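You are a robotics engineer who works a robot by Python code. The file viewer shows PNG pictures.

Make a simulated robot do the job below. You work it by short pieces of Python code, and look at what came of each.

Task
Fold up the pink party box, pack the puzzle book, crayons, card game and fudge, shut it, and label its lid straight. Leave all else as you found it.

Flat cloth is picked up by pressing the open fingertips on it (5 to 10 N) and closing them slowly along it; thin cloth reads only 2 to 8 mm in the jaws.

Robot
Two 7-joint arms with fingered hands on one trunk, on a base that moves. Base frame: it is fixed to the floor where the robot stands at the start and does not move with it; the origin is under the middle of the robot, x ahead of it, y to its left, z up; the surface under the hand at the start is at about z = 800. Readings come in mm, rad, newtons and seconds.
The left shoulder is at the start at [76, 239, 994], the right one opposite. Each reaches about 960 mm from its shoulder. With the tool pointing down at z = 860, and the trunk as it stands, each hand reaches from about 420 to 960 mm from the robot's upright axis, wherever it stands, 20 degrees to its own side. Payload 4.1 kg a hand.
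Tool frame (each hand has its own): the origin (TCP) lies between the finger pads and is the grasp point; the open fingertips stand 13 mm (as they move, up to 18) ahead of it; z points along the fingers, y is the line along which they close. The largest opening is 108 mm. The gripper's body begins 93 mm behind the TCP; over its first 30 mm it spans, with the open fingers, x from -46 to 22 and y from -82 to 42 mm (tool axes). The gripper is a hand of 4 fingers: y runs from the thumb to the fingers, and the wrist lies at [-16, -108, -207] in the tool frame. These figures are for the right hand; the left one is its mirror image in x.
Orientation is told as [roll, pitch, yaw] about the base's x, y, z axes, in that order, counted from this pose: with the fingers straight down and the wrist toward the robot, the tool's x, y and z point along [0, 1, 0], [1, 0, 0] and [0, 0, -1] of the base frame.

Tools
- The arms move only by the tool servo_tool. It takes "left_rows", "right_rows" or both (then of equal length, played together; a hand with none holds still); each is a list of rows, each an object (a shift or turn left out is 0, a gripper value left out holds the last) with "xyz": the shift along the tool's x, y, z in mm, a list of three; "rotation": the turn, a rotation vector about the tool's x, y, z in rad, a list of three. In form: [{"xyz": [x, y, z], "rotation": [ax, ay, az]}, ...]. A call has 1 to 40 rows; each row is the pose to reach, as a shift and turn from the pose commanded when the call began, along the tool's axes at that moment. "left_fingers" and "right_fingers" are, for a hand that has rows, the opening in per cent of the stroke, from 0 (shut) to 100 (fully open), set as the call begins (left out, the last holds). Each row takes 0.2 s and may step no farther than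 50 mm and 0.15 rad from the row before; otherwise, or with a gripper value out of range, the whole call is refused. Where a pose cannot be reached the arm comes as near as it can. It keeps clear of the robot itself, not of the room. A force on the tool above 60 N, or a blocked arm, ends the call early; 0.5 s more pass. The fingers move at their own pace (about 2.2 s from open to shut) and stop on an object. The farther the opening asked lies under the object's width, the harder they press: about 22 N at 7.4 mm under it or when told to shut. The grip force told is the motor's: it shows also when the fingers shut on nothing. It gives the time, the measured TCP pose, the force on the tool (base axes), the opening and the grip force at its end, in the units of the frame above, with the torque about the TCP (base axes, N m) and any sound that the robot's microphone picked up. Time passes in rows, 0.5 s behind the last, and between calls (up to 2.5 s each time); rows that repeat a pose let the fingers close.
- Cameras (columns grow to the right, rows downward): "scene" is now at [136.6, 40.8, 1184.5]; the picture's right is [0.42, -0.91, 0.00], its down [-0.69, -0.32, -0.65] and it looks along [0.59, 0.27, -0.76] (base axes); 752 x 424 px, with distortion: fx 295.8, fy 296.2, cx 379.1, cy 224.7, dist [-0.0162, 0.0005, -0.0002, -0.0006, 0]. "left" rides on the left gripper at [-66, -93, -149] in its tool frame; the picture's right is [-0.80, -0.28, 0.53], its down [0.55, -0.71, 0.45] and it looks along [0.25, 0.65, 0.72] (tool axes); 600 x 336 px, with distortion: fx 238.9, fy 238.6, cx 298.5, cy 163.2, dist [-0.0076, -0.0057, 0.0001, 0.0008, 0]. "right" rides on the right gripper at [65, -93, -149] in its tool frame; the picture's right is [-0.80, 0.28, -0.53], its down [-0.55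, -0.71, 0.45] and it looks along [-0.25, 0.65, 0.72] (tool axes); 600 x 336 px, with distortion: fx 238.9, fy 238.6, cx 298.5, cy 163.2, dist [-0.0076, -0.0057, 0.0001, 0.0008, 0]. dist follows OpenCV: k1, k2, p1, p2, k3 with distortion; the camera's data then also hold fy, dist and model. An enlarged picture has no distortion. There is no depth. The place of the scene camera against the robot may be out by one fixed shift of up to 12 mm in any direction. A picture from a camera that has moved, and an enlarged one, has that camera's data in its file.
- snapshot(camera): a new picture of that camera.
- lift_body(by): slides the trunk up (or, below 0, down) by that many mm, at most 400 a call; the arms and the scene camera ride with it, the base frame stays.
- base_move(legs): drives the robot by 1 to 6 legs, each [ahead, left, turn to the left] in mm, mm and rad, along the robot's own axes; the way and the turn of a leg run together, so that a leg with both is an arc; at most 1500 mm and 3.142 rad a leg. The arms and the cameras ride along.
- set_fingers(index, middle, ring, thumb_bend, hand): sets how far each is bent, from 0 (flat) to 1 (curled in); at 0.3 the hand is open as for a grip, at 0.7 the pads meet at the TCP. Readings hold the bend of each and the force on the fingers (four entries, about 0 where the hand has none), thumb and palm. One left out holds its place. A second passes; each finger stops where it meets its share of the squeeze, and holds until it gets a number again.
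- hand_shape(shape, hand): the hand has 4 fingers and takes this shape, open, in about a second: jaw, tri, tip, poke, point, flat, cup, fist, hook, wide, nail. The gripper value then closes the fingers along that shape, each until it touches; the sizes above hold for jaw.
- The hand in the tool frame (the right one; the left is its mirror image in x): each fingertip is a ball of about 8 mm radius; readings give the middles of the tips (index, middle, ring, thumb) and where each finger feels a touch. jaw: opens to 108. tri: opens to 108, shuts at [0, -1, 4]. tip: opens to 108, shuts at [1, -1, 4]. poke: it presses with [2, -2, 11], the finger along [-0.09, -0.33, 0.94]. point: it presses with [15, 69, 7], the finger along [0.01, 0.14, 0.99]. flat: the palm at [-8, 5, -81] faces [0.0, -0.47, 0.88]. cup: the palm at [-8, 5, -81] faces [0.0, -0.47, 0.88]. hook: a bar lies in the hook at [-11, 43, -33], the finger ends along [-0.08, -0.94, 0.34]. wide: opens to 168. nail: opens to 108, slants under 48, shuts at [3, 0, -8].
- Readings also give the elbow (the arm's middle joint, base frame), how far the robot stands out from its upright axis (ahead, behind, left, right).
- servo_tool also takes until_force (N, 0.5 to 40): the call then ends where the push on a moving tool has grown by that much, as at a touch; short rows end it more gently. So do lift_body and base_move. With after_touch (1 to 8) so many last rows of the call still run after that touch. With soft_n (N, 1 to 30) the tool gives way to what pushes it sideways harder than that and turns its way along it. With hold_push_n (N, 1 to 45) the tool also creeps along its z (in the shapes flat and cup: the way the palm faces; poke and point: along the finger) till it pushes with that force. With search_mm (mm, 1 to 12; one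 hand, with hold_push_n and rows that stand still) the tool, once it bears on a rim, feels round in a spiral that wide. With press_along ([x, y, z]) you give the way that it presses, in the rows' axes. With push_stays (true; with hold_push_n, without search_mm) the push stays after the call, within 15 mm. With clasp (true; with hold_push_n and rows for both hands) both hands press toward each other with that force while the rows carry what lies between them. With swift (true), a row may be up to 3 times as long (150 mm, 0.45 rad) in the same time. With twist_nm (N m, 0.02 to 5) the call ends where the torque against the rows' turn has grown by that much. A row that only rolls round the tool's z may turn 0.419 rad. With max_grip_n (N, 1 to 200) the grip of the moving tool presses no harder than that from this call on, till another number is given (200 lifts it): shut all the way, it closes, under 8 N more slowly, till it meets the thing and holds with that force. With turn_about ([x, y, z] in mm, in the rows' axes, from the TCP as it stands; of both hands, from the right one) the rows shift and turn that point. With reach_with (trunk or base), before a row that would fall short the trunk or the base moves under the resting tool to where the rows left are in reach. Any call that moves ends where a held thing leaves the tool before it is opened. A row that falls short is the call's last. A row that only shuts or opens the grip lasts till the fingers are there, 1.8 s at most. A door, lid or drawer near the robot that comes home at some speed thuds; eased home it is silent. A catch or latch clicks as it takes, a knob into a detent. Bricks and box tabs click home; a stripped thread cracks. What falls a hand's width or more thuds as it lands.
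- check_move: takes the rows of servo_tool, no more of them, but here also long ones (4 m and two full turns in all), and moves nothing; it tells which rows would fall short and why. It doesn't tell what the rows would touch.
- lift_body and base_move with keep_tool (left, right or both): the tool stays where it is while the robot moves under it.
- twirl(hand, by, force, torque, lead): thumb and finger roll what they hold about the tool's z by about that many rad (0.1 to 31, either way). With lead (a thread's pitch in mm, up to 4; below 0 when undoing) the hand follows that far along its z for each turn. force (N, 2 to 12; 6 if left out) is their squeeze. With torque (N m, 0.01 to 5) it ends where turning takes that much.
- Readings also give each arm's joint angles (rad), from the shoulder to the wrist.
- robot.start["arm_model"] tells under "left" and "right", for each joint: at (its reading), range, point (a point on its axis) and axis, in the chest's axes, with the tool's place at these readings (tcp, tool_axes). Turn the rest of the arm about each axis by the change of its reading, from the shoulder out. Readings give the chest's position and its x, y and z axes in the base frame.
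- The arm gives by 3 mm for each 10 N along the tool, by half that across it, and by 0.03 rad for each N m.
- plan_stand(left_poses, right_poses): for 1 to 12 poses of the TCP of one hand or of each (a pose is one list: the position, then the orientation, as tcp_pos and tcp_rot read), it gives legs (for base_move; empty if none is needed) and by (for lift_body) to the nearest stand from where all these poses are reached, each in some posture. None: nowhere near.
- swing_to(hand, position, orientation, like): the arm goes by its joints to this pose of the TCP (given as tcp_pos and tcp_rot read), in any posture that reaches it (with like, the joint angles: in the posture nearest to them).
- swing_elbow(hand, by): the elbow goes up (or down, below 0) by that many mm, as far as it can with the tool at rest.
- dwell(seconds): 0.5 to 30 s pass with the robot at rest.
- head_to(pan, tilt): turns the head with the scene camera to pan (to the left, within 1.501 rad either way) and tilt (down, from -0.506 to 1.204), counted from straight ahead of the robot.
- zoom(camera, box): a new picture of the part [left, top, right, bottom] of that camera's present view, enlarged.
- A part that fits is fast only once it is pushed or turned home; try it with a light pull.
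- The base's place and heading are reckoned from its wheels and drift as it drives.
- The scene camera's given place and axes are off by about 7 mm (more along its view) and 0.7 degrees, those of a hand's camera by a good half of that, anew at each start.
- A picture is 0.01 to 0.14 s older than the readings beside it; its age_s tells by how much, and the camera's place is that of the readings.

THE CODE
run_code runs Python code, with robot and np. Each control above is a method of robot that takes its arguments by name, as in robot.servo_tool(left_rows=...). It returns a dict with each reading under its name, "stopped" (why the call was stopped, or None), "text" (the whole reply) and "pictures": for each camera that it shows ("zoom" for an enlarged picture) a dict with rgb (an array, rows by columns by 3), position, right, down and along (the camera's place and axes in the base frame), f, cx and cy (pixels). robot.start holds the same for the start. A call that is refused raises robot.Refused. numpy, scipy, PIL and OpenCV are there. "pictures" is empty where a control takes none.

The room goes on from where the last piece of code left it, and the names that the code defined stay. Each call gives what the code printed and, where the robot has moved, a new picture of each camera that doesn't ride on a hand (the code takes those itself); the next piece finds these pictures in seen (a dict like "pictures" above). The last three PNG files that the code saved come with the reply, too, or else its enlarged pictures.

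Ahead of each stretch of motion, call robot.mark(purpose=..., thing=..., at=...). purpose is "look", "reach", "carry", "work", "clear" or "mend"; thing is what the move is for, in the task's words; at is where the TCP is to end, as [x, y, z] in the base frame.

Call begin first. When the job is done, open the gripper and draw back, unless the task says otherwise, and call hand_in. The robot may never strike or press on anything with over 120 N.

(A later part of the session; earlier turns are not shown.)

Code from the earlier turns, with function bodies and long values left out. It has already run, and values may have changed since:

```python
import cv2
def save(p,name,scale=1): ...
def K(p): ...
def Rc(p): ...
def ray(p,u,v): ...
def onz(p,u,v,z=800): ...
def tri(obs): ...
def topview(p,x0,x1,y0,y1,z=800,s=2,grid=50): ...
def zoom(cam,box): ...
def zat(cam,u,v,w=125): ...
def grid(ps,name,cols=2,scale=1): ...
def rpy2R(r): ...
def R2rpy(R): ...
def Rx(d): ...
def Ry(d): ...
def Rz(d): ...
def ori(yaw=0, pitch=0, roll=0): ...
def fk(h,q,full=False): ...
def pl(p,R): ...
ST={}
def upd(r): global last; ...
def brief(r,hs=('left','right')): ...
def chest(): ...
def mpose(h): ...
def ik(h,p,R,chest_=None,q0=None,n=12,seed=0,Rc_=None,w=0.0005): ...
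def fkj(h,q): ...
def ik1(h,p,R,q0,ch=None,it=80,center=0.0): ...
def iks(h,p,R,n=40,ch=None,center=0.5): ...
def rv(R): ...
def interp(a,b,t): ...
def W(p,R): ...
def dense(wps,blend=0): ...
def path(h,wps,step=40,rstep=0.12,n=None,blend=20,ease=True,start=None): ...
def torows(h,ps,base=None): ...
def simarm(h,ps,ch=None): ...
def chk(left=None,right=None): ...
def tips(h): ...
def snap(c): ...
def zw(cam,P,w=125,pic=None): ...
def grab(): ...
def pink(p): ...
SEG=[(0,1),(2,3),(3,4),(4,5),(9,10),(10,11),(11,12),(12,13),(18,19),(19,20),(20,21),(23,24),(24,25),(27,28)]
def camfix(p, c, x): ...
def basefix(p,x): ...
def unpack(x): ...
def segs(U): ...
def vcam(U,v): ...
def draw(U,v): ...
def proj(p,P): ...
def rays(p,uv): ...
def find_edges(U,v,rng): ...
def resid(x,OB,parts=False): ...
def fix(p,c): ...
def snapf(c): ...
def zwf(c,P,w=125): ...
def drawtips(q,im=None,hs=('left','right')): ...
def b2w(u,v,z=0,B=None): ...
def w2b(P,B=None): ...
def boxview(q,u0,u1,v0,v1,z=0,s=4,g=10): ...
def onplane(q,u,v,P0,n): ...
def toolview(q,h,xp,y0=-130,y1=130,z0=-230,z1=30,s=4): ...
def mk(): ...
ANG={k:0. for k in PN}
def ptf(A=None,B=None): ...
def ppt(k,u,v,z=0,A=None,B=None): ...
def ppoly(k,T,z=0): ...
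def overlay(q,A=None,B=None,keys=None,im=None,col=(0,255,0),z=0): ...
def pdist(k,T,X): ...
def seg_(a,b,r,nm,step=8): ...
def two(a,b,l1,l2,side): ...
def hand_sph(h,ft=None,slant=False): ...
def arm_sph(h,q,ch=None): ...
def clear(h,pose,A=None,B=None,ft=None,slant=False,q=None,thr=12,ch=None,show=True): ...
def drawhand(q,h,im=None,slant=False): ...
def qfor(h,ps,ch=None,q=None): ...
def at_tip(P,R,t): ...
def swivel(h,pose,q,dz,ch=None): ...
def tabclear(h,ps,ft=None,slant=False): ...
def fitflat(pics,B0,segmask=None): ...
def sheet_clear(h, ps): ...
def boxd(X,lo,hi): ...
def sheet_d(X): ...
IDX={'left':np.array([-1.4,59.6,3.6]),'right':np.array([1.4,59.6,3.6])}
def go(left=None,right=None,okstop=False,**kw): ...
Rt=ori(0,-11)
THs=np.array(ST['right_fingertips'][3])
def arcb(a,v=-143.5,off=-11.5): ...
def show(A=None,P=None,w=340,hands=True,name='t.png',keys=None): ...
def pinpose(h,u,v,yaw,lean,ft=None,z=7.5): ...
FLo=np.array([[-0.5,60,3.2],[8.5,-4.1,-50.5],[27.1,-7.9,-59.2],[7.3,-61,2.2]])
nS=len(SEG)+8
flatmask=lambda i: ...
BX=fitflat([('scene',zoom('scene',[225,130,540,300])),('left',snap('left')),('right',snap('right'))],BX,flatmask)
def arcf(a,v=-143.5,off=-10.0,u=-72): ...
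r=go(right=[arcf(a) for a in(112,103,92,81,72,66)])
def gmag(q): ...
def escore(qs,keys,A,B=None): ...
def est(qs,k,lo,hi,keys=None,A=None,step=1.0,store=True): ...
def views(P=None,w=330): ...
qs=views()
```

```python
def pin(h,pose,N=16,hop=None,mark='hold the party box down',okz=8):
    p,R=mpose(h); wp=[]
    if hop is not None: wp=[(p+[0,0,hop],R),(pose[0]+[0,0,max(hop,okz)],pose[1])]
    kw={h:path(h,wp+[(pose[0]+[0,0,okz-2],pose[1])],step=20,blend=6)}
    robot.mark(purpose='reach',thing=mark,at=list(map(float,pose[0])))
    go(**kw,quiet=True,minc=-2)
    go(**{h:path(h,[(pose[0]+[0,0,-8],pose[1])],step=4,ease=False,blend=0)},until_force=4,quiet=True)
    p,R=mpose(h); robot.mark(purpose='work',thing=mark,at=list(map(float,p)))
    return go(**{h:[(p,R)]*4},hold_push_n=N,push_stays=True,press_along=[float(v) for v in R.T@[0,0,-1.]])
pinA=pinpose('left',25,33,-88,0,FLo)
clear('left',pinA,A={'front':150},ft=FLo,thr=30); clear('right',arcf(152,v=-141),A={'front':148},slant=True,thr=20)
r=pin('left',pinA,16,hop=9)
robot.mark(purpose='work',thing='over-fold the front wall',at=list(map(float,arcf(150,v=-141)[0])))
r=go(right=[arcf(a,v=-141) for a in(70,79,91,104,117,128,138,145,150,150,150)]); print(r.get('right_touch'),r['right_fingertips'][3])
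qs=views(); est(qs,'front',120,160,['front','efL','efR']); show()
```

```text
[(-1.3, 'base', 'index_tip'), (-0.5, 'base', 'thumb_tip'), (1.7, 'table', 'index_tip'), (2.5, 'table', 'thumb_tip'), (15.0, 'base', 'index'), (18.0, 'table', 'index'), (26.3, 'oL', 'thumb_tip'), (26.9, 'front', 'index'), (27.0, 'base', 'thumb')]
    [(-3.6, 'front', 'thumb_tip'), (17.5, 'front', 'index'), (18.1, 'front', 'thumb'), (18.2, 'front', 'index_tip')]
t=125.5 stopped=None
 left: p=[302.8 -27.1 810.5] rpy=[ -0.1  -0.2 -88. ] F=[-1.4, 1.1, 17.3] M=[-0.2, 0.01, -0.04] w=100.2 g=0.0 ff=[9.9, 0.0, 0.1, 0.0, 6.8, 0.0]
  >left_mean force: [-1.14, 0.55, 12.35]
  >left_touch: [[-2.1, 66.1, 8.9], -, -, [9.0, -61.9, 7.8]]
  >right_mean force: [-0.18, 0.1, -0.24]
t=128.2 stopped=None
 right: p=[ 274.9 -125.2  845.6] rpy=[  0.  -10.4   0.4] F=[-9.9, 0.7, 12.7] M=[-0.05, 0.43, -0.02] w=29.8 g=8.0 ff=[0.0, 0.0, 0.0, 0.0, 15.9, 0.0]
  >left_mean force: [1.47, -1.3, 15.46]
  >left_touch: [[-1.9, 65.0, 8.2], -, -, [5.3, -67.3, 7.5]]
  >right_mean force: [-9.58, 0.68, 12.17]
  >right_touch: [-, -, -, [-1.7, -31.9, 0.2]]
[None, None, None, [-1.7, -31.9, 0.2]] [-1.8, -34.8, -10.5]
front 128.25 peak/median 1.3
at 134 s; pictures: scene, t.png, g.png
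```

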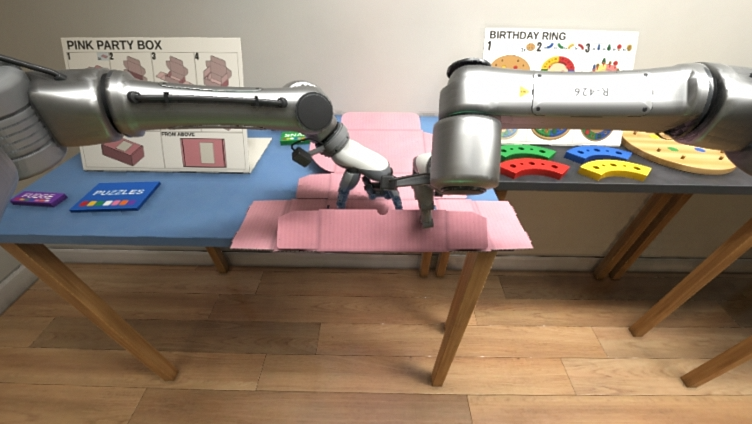

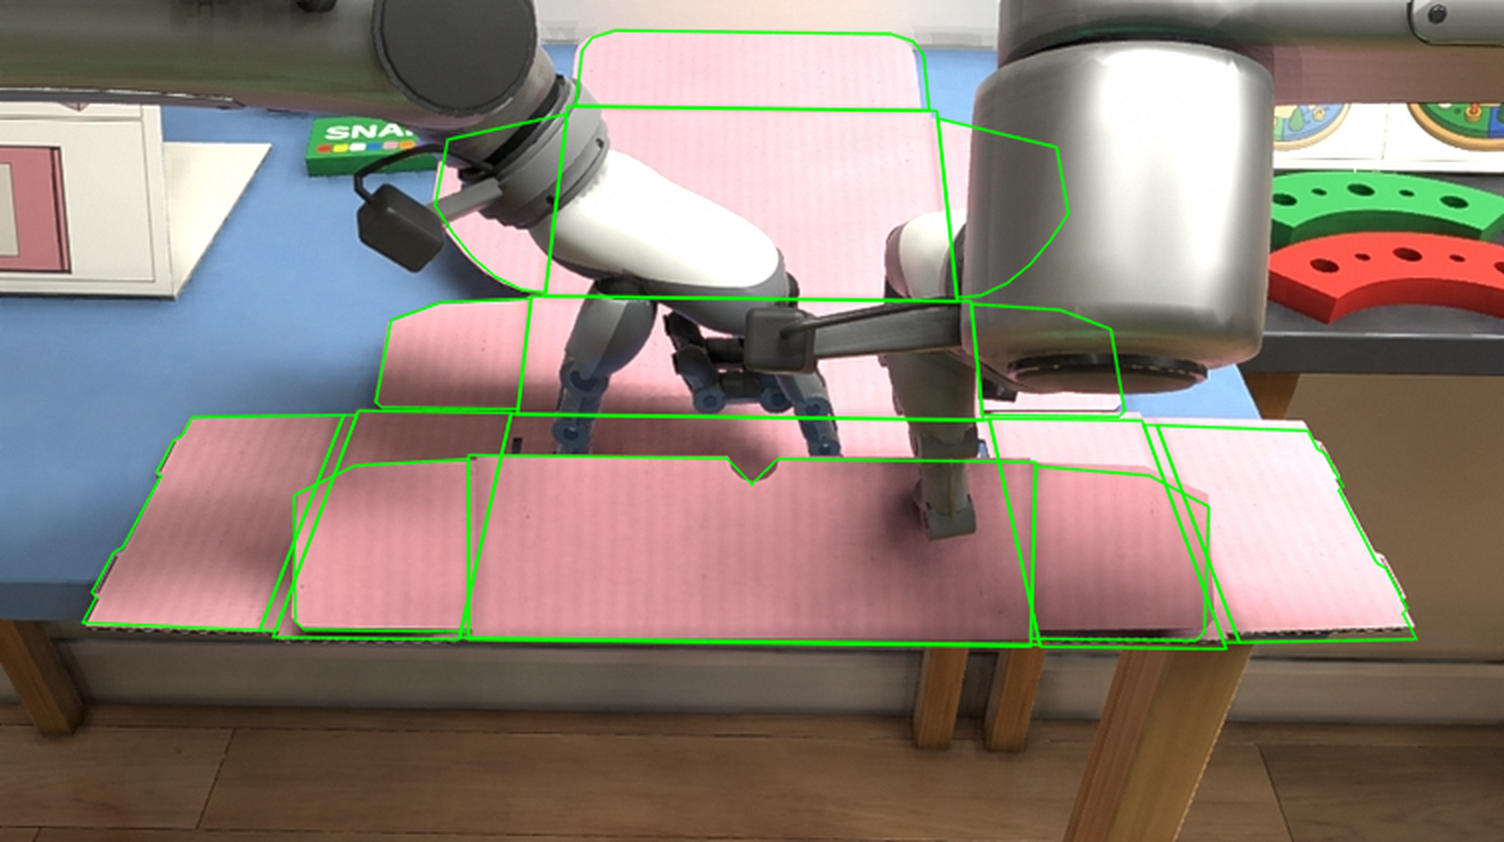

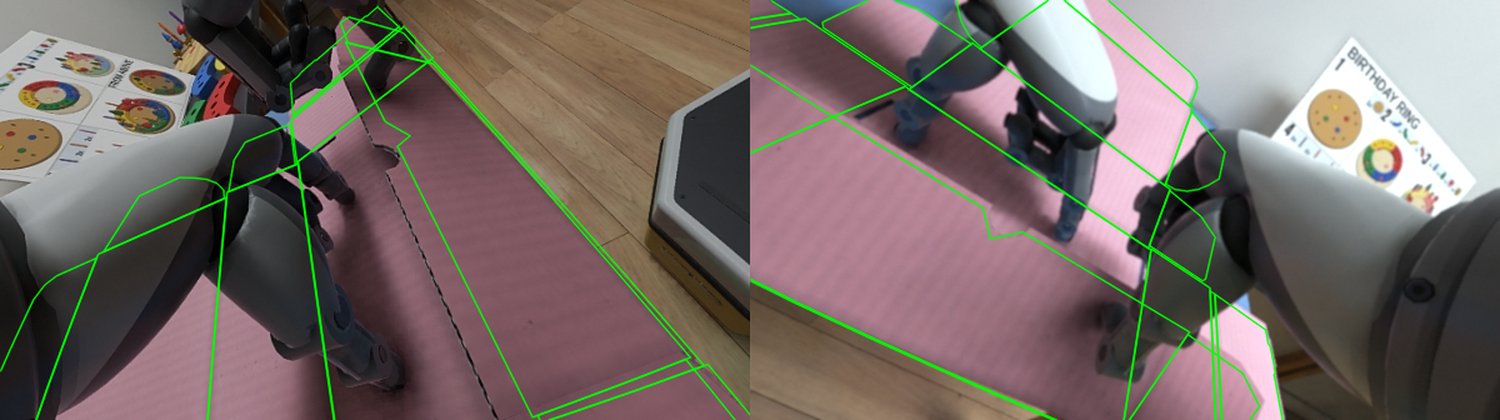

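```python
qs0=qs
robot.mark(purpose='clear',thing='front wall of the party box',at=list(map(float,arcf(62)[0])))
r=go(right=[arcf(a,v=-141) for a in(143,132,118,102,87,74,65,61)]); print(r.get('right_touch'))
sidemask=lambda i:(i%nS) in (4,5,6) or (i%nS)>=len(SEG)
BX=fitflat([('scene',zoom('scene',[225,130,540,300])),('left',snap('left')),('right',snap('right'))],BX+[1,0,0.012],lambda i:(i%nS) in(4,5,6,7) or (i%nS)>=len(SEG))
est(qs0,'front',120,160,['front','efL','efR'],store=False)
qs=views(); est(qs,'front',55,100,['front','efL','efR']); show()
```

```text
t=136.7 stopped=None
 right: p=[ 189.1 -119.8  843.8] rpy=[  0.2 -11.4  -0.1] F=[1.0, 0.3, 0.9] M=[-0.01, 0.01, 0.01] w=26.5 g=0.1 ff=[0.3, 0.0, 0.1, 0.1, 0.0, 0.0]
  >left_touch: [[-1.7, 62.9, 8.2], -, -, [4.6, -66.0, 8.2]]
None
pose [277.09 -52.47] 0.22 n 49 med 0.18
front 139.75 peak/median 1.31
front 67.75 peak/median 2.05
at 145 s; pictures: scene, t.png, g.png
```

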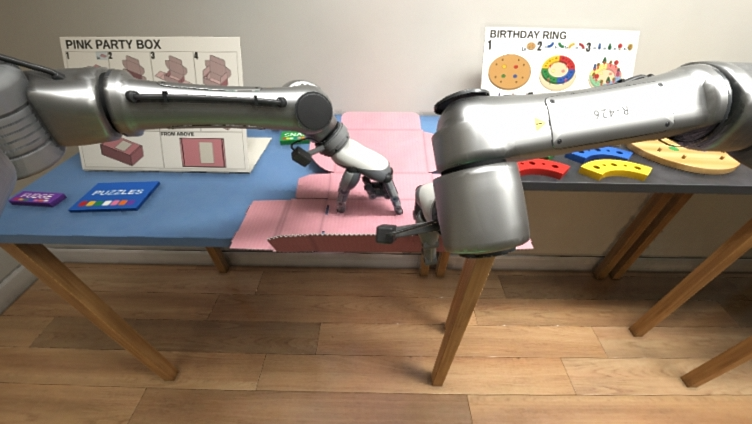

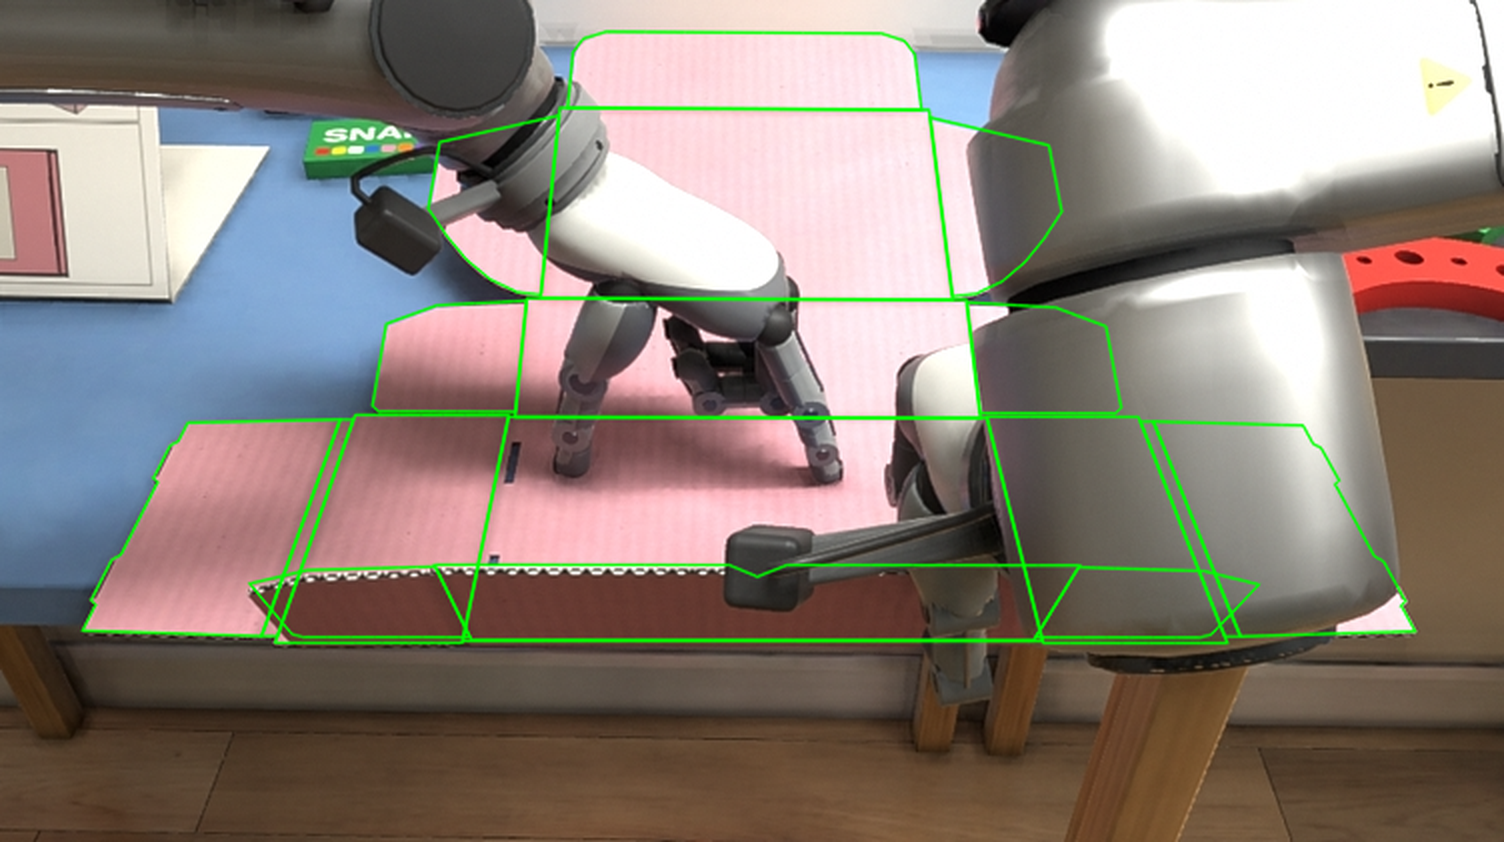

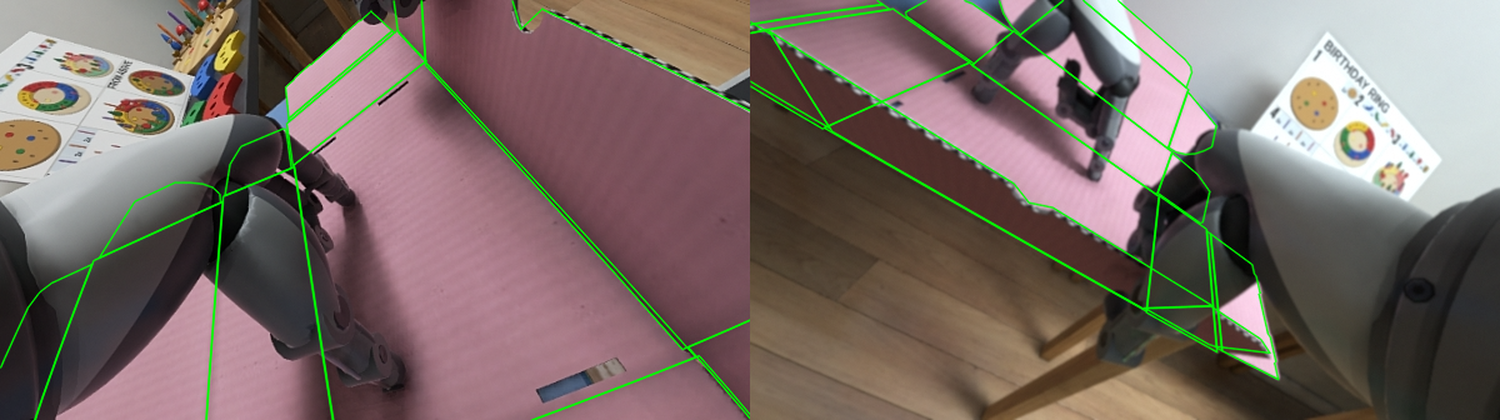

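```python
Re=ori(10,0)
tgt=at_tip(b2w(-165,-112,100),Re,IDX['right'])
robot.mark(purpose='reach',thing='right front ear of the party box',at=list(map(float,tgt[0])))
p,R=mpose('right')
PR=path('right',[(p+[2,0,45],R),(p+[-10,-25,62],ori(3,-5))],step=18,blend=10)
print(tgt[0],ik1('right',*tgt,ST['right_joint angles']))
r=go(right=PR)
qs=views(); est(qs,'front',55,100,['front','efL','efR']); show()
```

```text
[ 107.28 -229.63  907.1 ] (array([ 1.68,  1.42, -1.17,  2.4 , -1.71,  1.34, -1.88]), 7.931353713707787e-07, array([[-251.89, -217.41,  986.67],
       [-230.53, -284.07, 1009.5 ],
       [-181.08, -381.43, 1044.79],
       [ -40.93, -592.46, 1137.93],
       [   8.73, -495.07, 1151.99],
       [   3.56, -264.37, 1114.14],
       [  36.09, -258.69, 1070.13]]), 0.07927043478336593)
t=147.3 stopped=None
 right: p=[ 179.4 -143.9  908.3] rpy=[ 0.  -5.2  2.8] F=[0.3, 0.3, -0.4] M=[-0.01, 0.01, 0.0] w=27.2 g=0.0 ff=[0.0, 0.0, 0.1, 0.0, 0.1, 0.0]
  >left_touch: [[-1.8, 62.3, 9.3], -, -, [5.4, -66.3, 9.9]]
front 66.75 peak/median 2.53
at 153 s; pictures: scene, t.png, g.png
```

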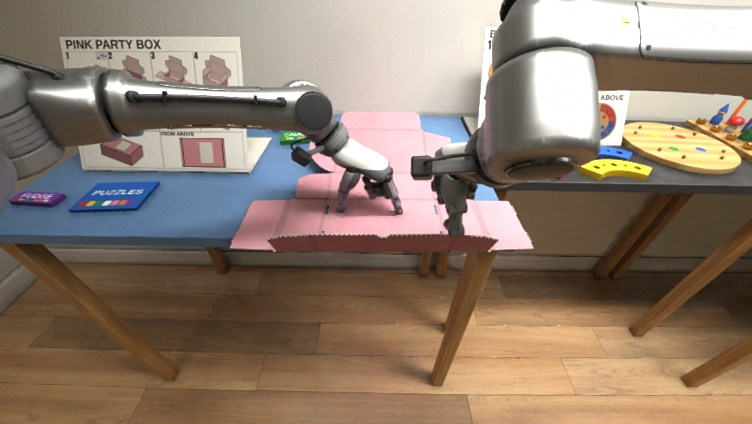

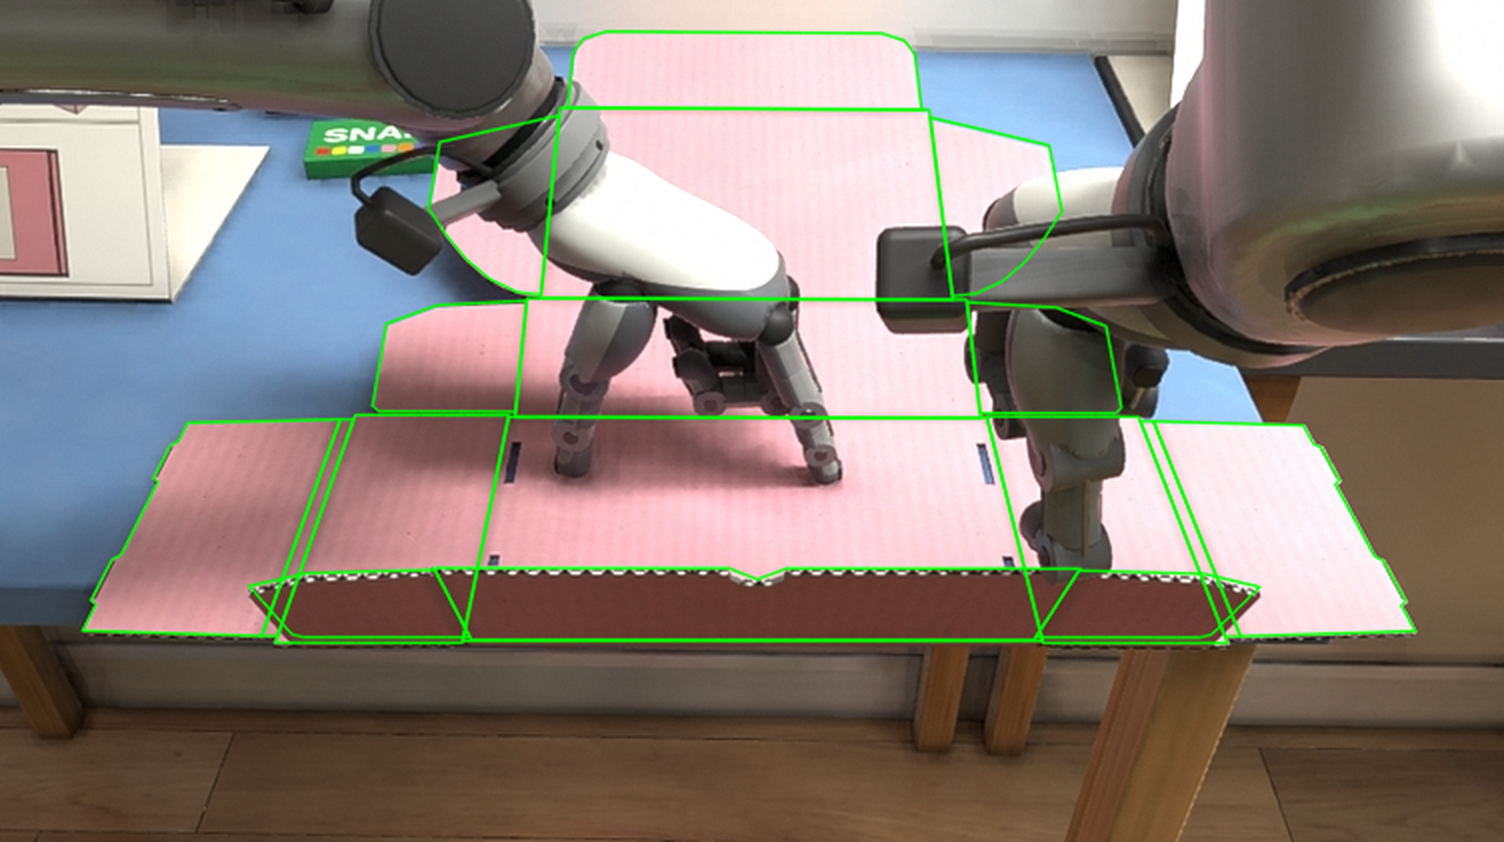

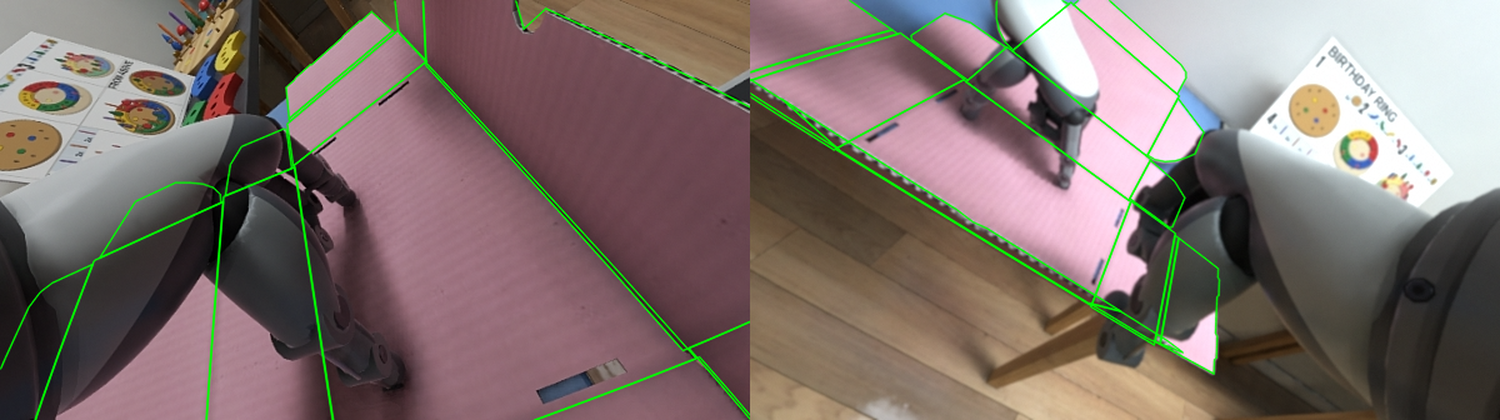

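```python
THs=np.array([-1,-29.3,-8.6])
def arcf(a,v=-143.5,off=-10.0,u=-72): return at_tip(ppt('front',u,v,off,A={'front':a}),Rt,THs)
def tp(u,v,h_): return at_tip(b2w(u,v,h_),Rt,THs)
robot.mark(purpose='work',thing='over-fold the front wall',at=list(map(float,arcf(141)[0])))
P1=path('right',[tp(-75,-124,85),tp(-72,-121,62)],step=20,blend=8,ease=False)
PR=P1+[arcf(a) for a in(76,90,104,117,128,136,140,141,141,141,141,141)]
r=go(right=PR); print(r.get('right_touch'))
qs=views(); est(qs,'front',120,150,['front','efL','efR'])
robot.mark(purpose='clear',thing='front wall of the party box',at=list(map(float,tp(-72,-118,70)[0])))
r=go(right=[arcf(a,v=v_) for a,v_ in((135,-143.5),(125,-144),(114,-145),(104,-146))]+[tp(-72,v_,69) for v_ in(-82,-92,-102,-112,-120)])
qs=views(); est(qs,'front',55,100,['front','efL','efR']); show(hands=False)
```

```text
t=157.2 stopped=None
 right: p=[ 275.7 -123.6  849.8] rpy=[  0.1 -10.5   0.3] F=[-6.4, 0.9, 6.7] M=[0.02, 0.21, -0.05] w=29.3 g=4.3 ff=[0.0, 0.1, 0.0, 0.0, 9.5, 0.1]
  >left_mean force: [2.7, -2.79, 15.76]
  >left_touch: [[0.5, 58.2, 9.0], -, -, [4.8, -65.8, 8.9]]
  >right_mean force: [-7.52, 2.05, 6.46]
  >right_touch: [-, -, -, [-3.3, -30.1, -0.4]]
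[None, None, None, [-3.3, -30.1, -0.4]]
front 139.75 peak/median 1.15
t=162.0 stopped=None
 right: p=[ 189.  -124.6  866.2] rpy=[  0.  -11.6  -0.1] F=[0.4, 0.5, 0.7] M=[-0.04, 0.02, 0.0] w=27.7 g=0.2 ff=[0.0, 0.0, 0.1, 0.0, 0.1, 0.0]
  >left_touch: [[-1.9, 62.0, 9.8], -, -, [5.7, -66.4, 9.3]]
front 82.0 peak/median 2.43
at 166 s; pictures: scene, t.png
```

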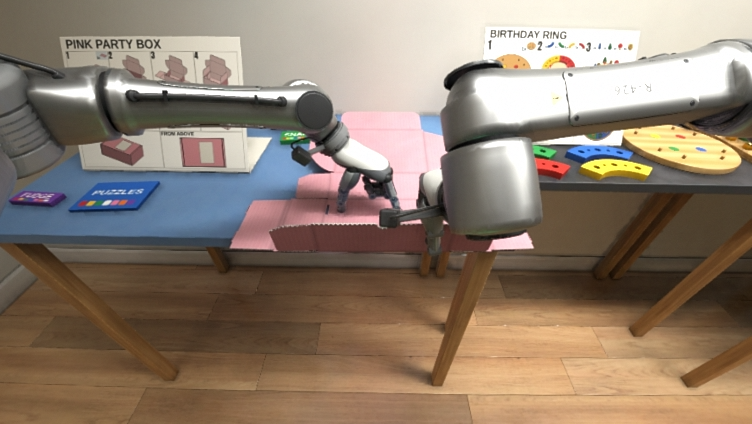

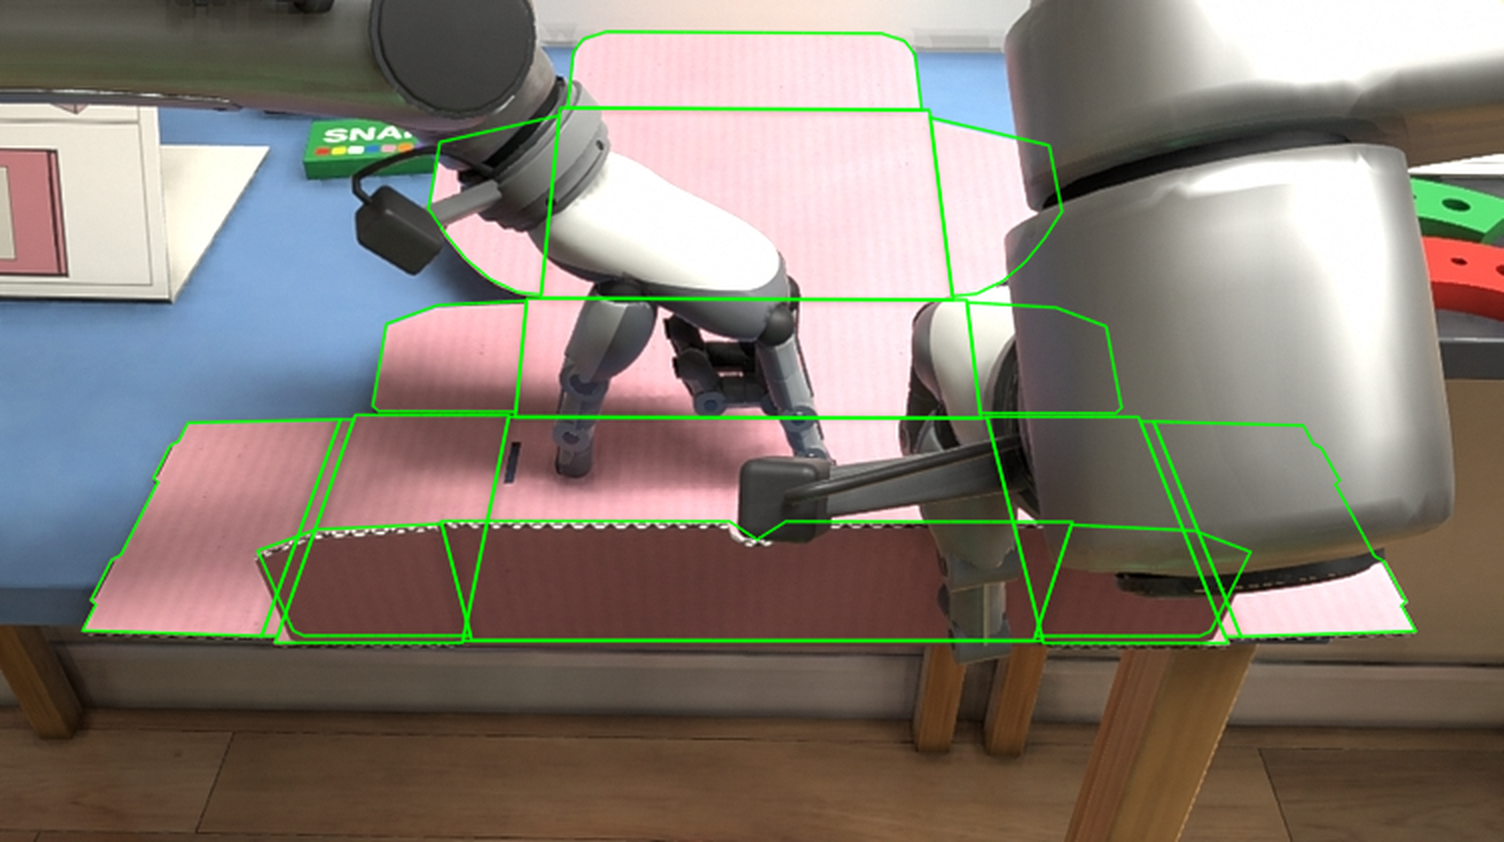

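```python
BX=fitflat([('scene',zoom('scene',[225,130,540,300])),('left',snap('left'))],BX,lambda i:(i%nS) in(4,5,6,7) or (i%nS)>=len(SEG))
Re=ori(8,0); I48=np.array([1,33.5,3.5])
tgt=at_tip(b2w(-172,-112,92),Re,I48)
robot.mark(purpose='reach',thing='right front ear of the party box',at=list(map(float,tgt[0]-[0,0,36])))
p,R=mpose('right')
PR=path('right',[(p+[-8,-8,28],R),(tgt[0]+[10,40,3],Re),tgt],n=9,blend=15)
r=go(right=PR,rf=48); print(r['right_fingertips'],r['right_bend'])
S=hand_sph('right'); print([(n,p.round(),r_) for p,r_,n in S if n.startswith('middle')])
qs=views(); est(qs,'front',55,100,['front','efL','efR'])
q=zwf('left',mpose('right')[0]+[0,0,30],200); save(drawhand(q,'right'),'t.png',2)
```

```text
pose [276.69 -52.43] 0.14 n 35 med 0.14
t=172.2 stopped=None
 right: p=[ 132.1 -230.9  900.8] rpy=[ 0.  -0.2  7.8] F=[0.7, 0.5, -0.6] M=[0.02, 0.01, -0.01] w=51.9 g=0.0 ff=[0.0, 0.0, 0.0, 0.0, 0.0, 0.0]
  >left_touch: [[-0.4, 57.0, 8.6], -, -, [4.6, -66.1, 8.8]]
[[0.9, 32.1, -5.4], [-10.5, -4.1, -49.8], [-27.1, -8.1, -59.4], [-1.8, -34.4, -6.8]] [0.55, 0.93, 0.95, 0.31]
[('middle', array([-10.,  35., -90.]), 9.5), ('middle', array([-10.,  34., -83.]), 9.5), ('middle', array([-10.,  34., -75.]), 9.5), ('middle', array([-10.,  33., -68.]), 9.5), ('middle', array([-10.,  32., -61.]), 9.5), ('middle', array([-10.,  31., -54.]), 9.5), ('middle', array([-10.,  31., -46.]), 9.5), ('middle', array([-10.,  30., -39.]), 9.5), ('middle', array([-10.,  30., -39.]), 9), ('middle', array([-10.,  24., -38.]), 9), ('middle', array([-10.,  17., -37.]), 9), ('middle', array([-10.,  11., -36.]), 9), ('middle', array([-10.,   4., -35.]), 9), ('middle_tip', array([-10.,   4., -35.]), 8.3), ('middle_tip', array([-10.,   3., -38.]), 8.3), ('middle_tip', array([-10.,   1., -41.]), 8.3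), ('middle_tip', array([-10.,  -1., -44.]), 8.3), ('middle_tip', array([-10.,  -2., -47.]), 8.3), ('middle_tip', array([-10.,  -4., -50.]), 8.3)]
front 82.0 peak/median 2.98
at 176 s; pictures: scene, t.png
```

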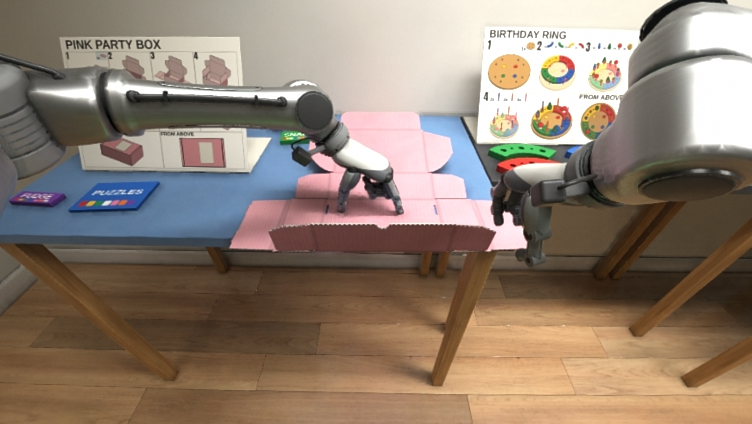

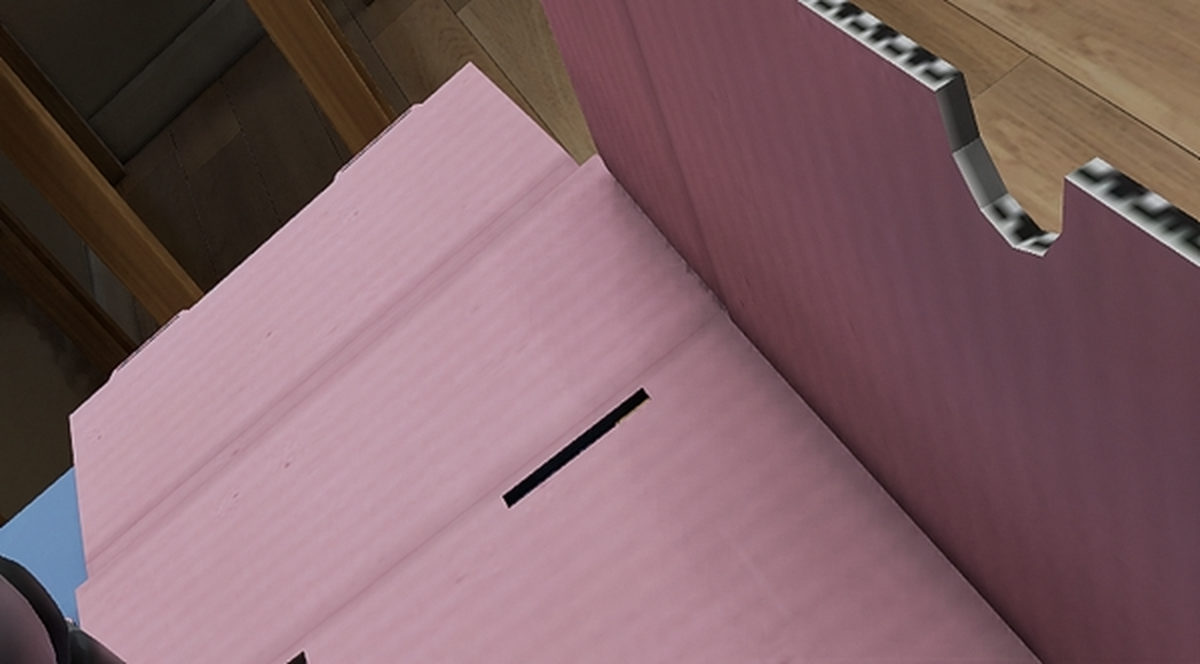

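```python
I37=np.array([0.5,27.2,-8.8]); FT37=np.array([[0.5,27.2,-8.8],[-10.4,-3.1,-51.2],[-27.1,-8.1,-59.4],[-1.0,-28.8,-7.8]])
def ti(u,v,h_,R=None): return at_tip(b2w(u,v,h_),Re if R is None else R,I37)
pts=[(-166,-104),(-164,-86),(-158,-68),(-148,-53),(-136,-43),(-120,-40),(-104,-40),(-90,-40),(-81,-40),(-77,-40)]
for (u_,v_),e,f in zip([pts[4],pts[5],pts[7],pts[9]],(78,98,128,140),(86,84,82,82)):
    clear('right',ti(u_,v_,64),A={'efR':e,'front':f},ft=FT37,slant=True,thr=6)
r=go(right=path('right',[ti(-167,-118,85),ti(-166,-116,64)],n=6,blend=5),rf=37)
robot.mark(purpose='work',thing='fold the right front ear in',at=list(map(float,ti(-77,-40,64)[0])))
r=go(right=[ti(u_,v_,64) for u_,v_ in pts+[pts[-1]]*3]); print(r.get('right_touch'),r['right_fingertips'])
qs=views(); est(qs,'front',70,100,['front','efL']); est(qs,'efR',100,150); show()
```

```text
[(-7.3, 'efR', 'index'), (-6.6, 'efR', 'index_tip')]
    [(-3.5, 'efR', 'index'), (-2.8, 'efR', 'index_tip')]
    [(-3.3, 'efR', 'index_tip'), (-0.6, 'front', 'thumb_tip'), (3.0, 'efR', 'index')]
    [(-0.9, 'efR', 'index_tip'), (-0.6, 'front', 'thumb_tip')]
t=179.9 stopped=None
 right: p=[ 134.2 -222.2  855.6] rpy=[-0.2  0.2  7.8] F=[0.3, -0.3, -0.3] M=[0.03, 0.0, -0.04] w=40.7 g=0.1 ff=[0.0, 0.0, 0.1, 0.1, 0.1, 0.0]
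  >left_touch: [[-1.8, 62.9, 9.5], -, -, [5.7, -65.8, 9.1]]
t=182.9 stopped=None
 right: p=[ 209.4 -134.7  859.9] rpy=[-0.1 -0.1  8.1] F=[-0.4, -0.2, 2.2] M=[0.01, -0.09, 0.03] w=40.0 g=0.0 ff=[1.6, 0.1, 0.1, 0.1, 0.0, 0.0]
  >left_mean force: [-0.38, -0.86, 15.13]
  >left_touch: [[-4.6, 60.2, 10.8], -, -, [3.7, -64.2, 9.3]]
  >right_mean force: [-0.29, -0.44, 1.85]
  >right_touch: [[0.2, 35.4, -5.4], -, -, -]
[[0.2, 35.4, -5.4], None, None, None] [[1.1, 28.9, -8.3], [-9.5, -4.0, -51.4], [-27.1, -8.1, -59.4], [-1.4, -27.8, -9.2]]
front 99.25 peak/median 1.18
efR 137.75 peak/median 1.2
at 189 s; pictures: scene, t.png, g.png
```

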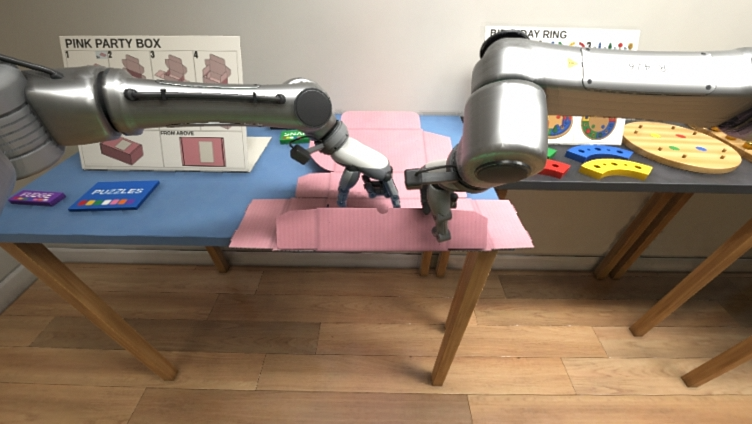

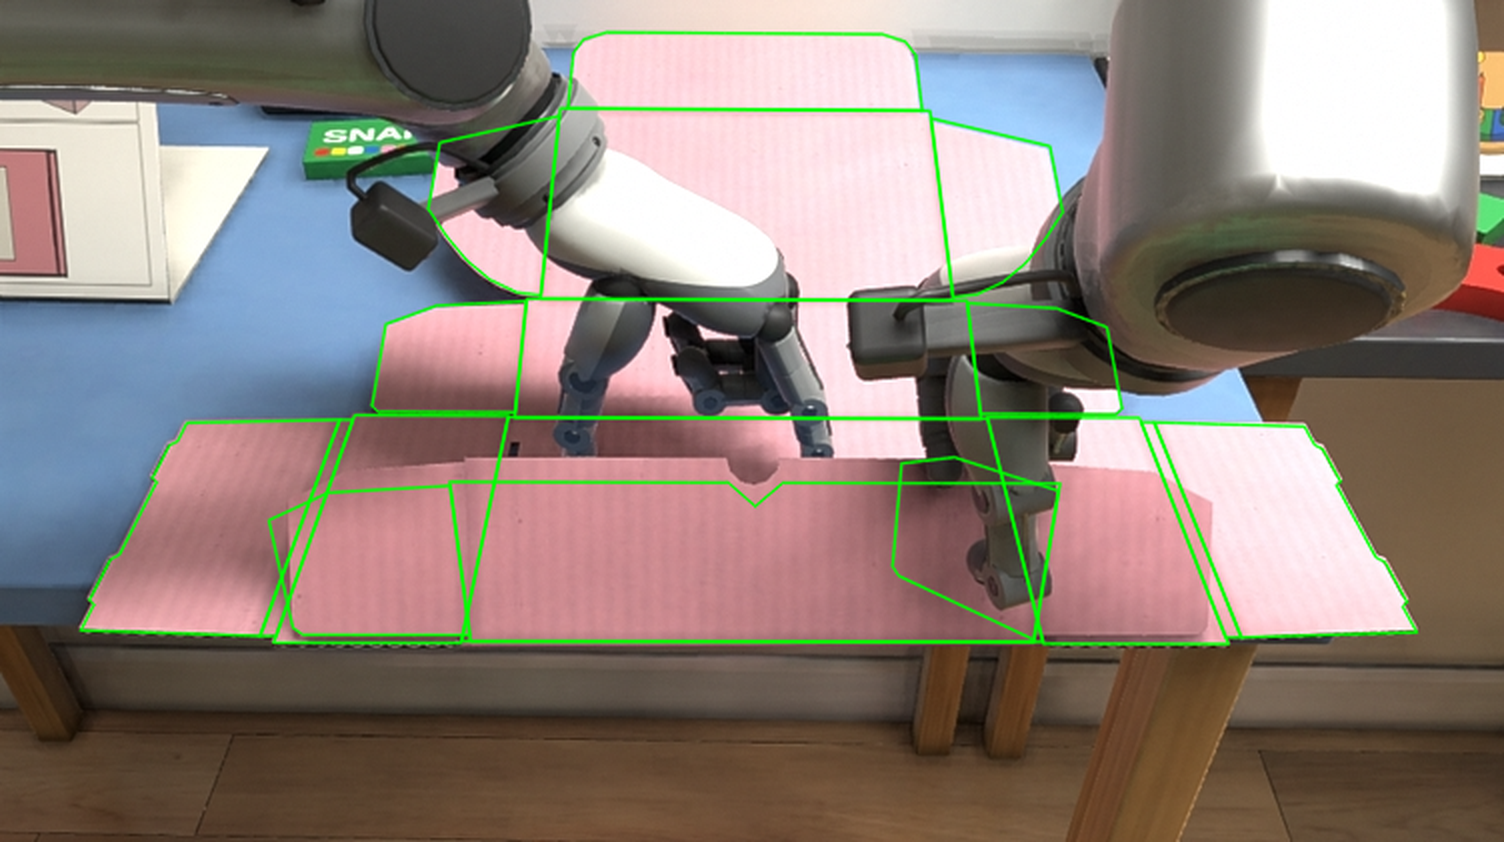

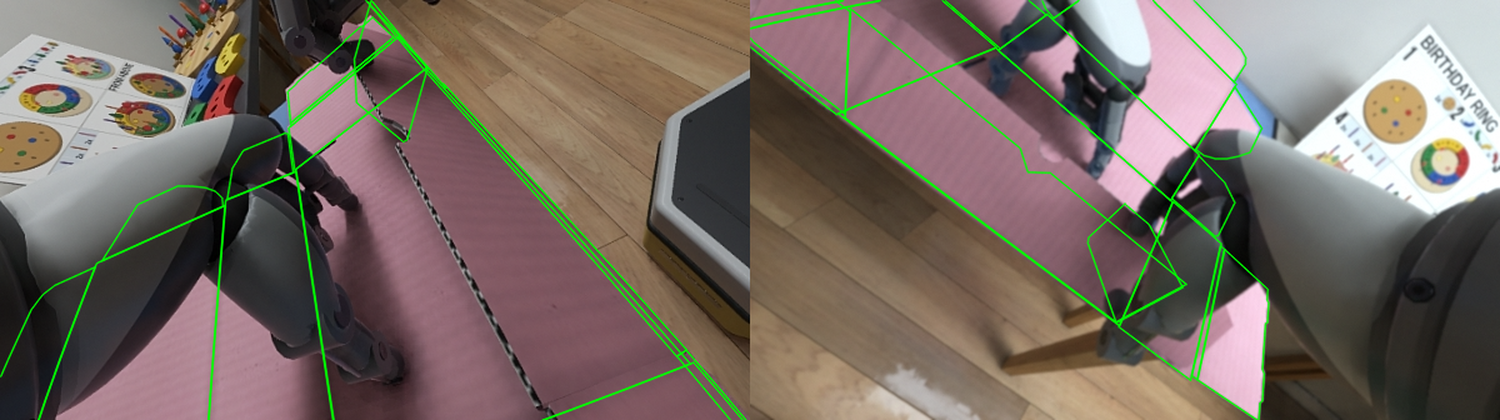

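```python
ANG['efR']=0; ANG['front']=82
FT100=np.array([[1.0,59.6,3.6],[-10.4,-3.1,-51.2],[-27.1,-8.1,-59.4],[-7.3,-60.8,2.2]]); I100=FT100[0]
def earpose(k,e,yaw,r=63,hh=21,off=-10,A=None,lean=0,pitch=0,t=None):
    s=1 if k[-1]=='L' else -1; f=-1 if k[1]=='f' else 1
    return at_tip(ppt(k,s*(117.3+r),f*(76.7+hh),off,A={**(A or {}),k:e}),ori(yaw,pitch,lean),I100*[-s,1,1] if t is None else t)
es=[-12,0,30,60,90,115,140]; q=ST['right_joint angles']
for e in es:
    pp=earpose('efR',e,np.interp(e,[0,140],[35,55]),A={'front':86}); o=qfor('right',path('right',[pp]))[-1]
    print(e,pp[0].round(),o[0],round(o[1],3),round(o[3],2)); clear('right',pp,A={'efR':max(e,0),'front':86},ft=FT100,q=o[0],thr=8)
```

```text
-12 [ 128. -265.  825.] [ 1.37  1.58 -1.26  2.32 -1.71  0.86 -2.59] 0.0 0.17
    []
0 [ 141. -268.  826.] [ 1.36  1.57 -1.26  2.28 -1.69  0.86 -2.63] 0.0 0.21
    [(0.2, 'efR', 'index_tip'), (0.5, 'efR', 'index')]
30 [ 176. -268.  828.] [ 1.34  1.52 -1.26  2.14 -1.58  0.83 -2.84] 0.0 0.13
    [(0.1, 'efR', 'index'), (0.2, 'efR', 'index_tip')]
60 [ 206. -252.  830.] [ 1.34  1.43 -1.25  2.03 -1.52  0.85 -2.97] 0.0 0.0
    [(-0.4, 'efR', 'index'), (0.2, 'efR', 'index_tip')]
90 [ 222. -225.  831.] [ 1.3   1.32 -1.15  1.98 -1.57  0.92 -2.97] 0.033 0.0
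    [(-0.8, 'efR', 'index'), (-0.1, 'efR', 'index_tip')]
115 [ 224. -199.  831.] [ 1.22  1.24 -1.02  1.97 -1.61  1.   -2.97] 0.125 0.0
    [(-1.2, 'efR', 'index'), (-0.5, 'efR', 'index_tip')]
140 [ 213. -177.  830.] [ 1.24  1.21 -1.03  1.98 -1.61  1.   -2.97] 0.143 0.0
    [(-3.1, 'efR', 'index'), (-0.7, 'efR', 'index_tip')]
at 189 s; pictures: none, as the robot has not moved
```

```python
robot.mark(purpose='clear',thing='front wall of the party box',at=list(map(float,ti(-95,-110,100)[0])))
P1=[ti(*k) for k in((-77,-47,69),(-78,-58,73),(-80,-72,75),(-83,-86,75),(-88,-100,76),(-95,-110,84))]
r=go(right=P1,quiet=True)
qs=views(); est(qs,'front',70,100,['front','efL'])
Rh=ori(0,3)
def hook(b,l=None,v=279,off=-10.5,u=-140,R=None,d=0):
    return at_tip(ppt('dR',u,v,off,A={'back':b,'lid':(-2 if l is None else l),'dR':d}),Rh if R is None else R,I37)
pre=at_tip(ppt('dR',-140,308,22),Rh,I37)
robot.mark(purpose='reach',thing='right corner of the party box lid',at=list(map(float,hook(18)[0])))
PR=path('right',[ti(-110,-108,112),ti(-150,100,125,Rh),(pre[0]+[-10,0,12],Rh),pre],blend=25)
print(qfor('right',PR)[-1],sheet_clear('right',PR))
for pp in PR[::3]: clear('right',pp,ft=FT37,slant=True,thr=10)
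r=go(right=PR)
r=upd(robot.set_fingers(thumb_bend=0.0,hand='right')); print(r['right_fingertips'],r['right_bend'])
show(hands=False)
```

```text
front 82.0 peak/median 2.55
(array([ 1.62,  0.57, -1.22,  0.58, -1.77,  1.16, -2.77]), 0.00038551560938583206, array([ 145.47, -348.08, 1058.69]), 0.19749681247833806) 93.24735647072819
    []
    []
    []
    []
    []
t=196.9 stopped=None
 right: p=[ 542.7 -191.2  881.8] rpy=[ 0.2  3.3 -0.1] F=[0.7, 0.2, -0.7] M=[-0.01, 0.03, -0.04] w=39.4 g=0.1 ff=[0.0, 0.0, 0.0, 0.1, 0.0, 0.0]
  >left_touch: [[-4.2, 61.3, 11.3], -, -, [3.7, -64.5, 9.3]]
[[0.8, 27.2, -7.0], [-9.5, -4.0, -51.4], [-27.1, -8.1, -59.4], [-8.9, -76.3, -5.0]] [0.62, 0.93, 0.95, 0.07]
at 200 s; pictures: scene, t.png
```

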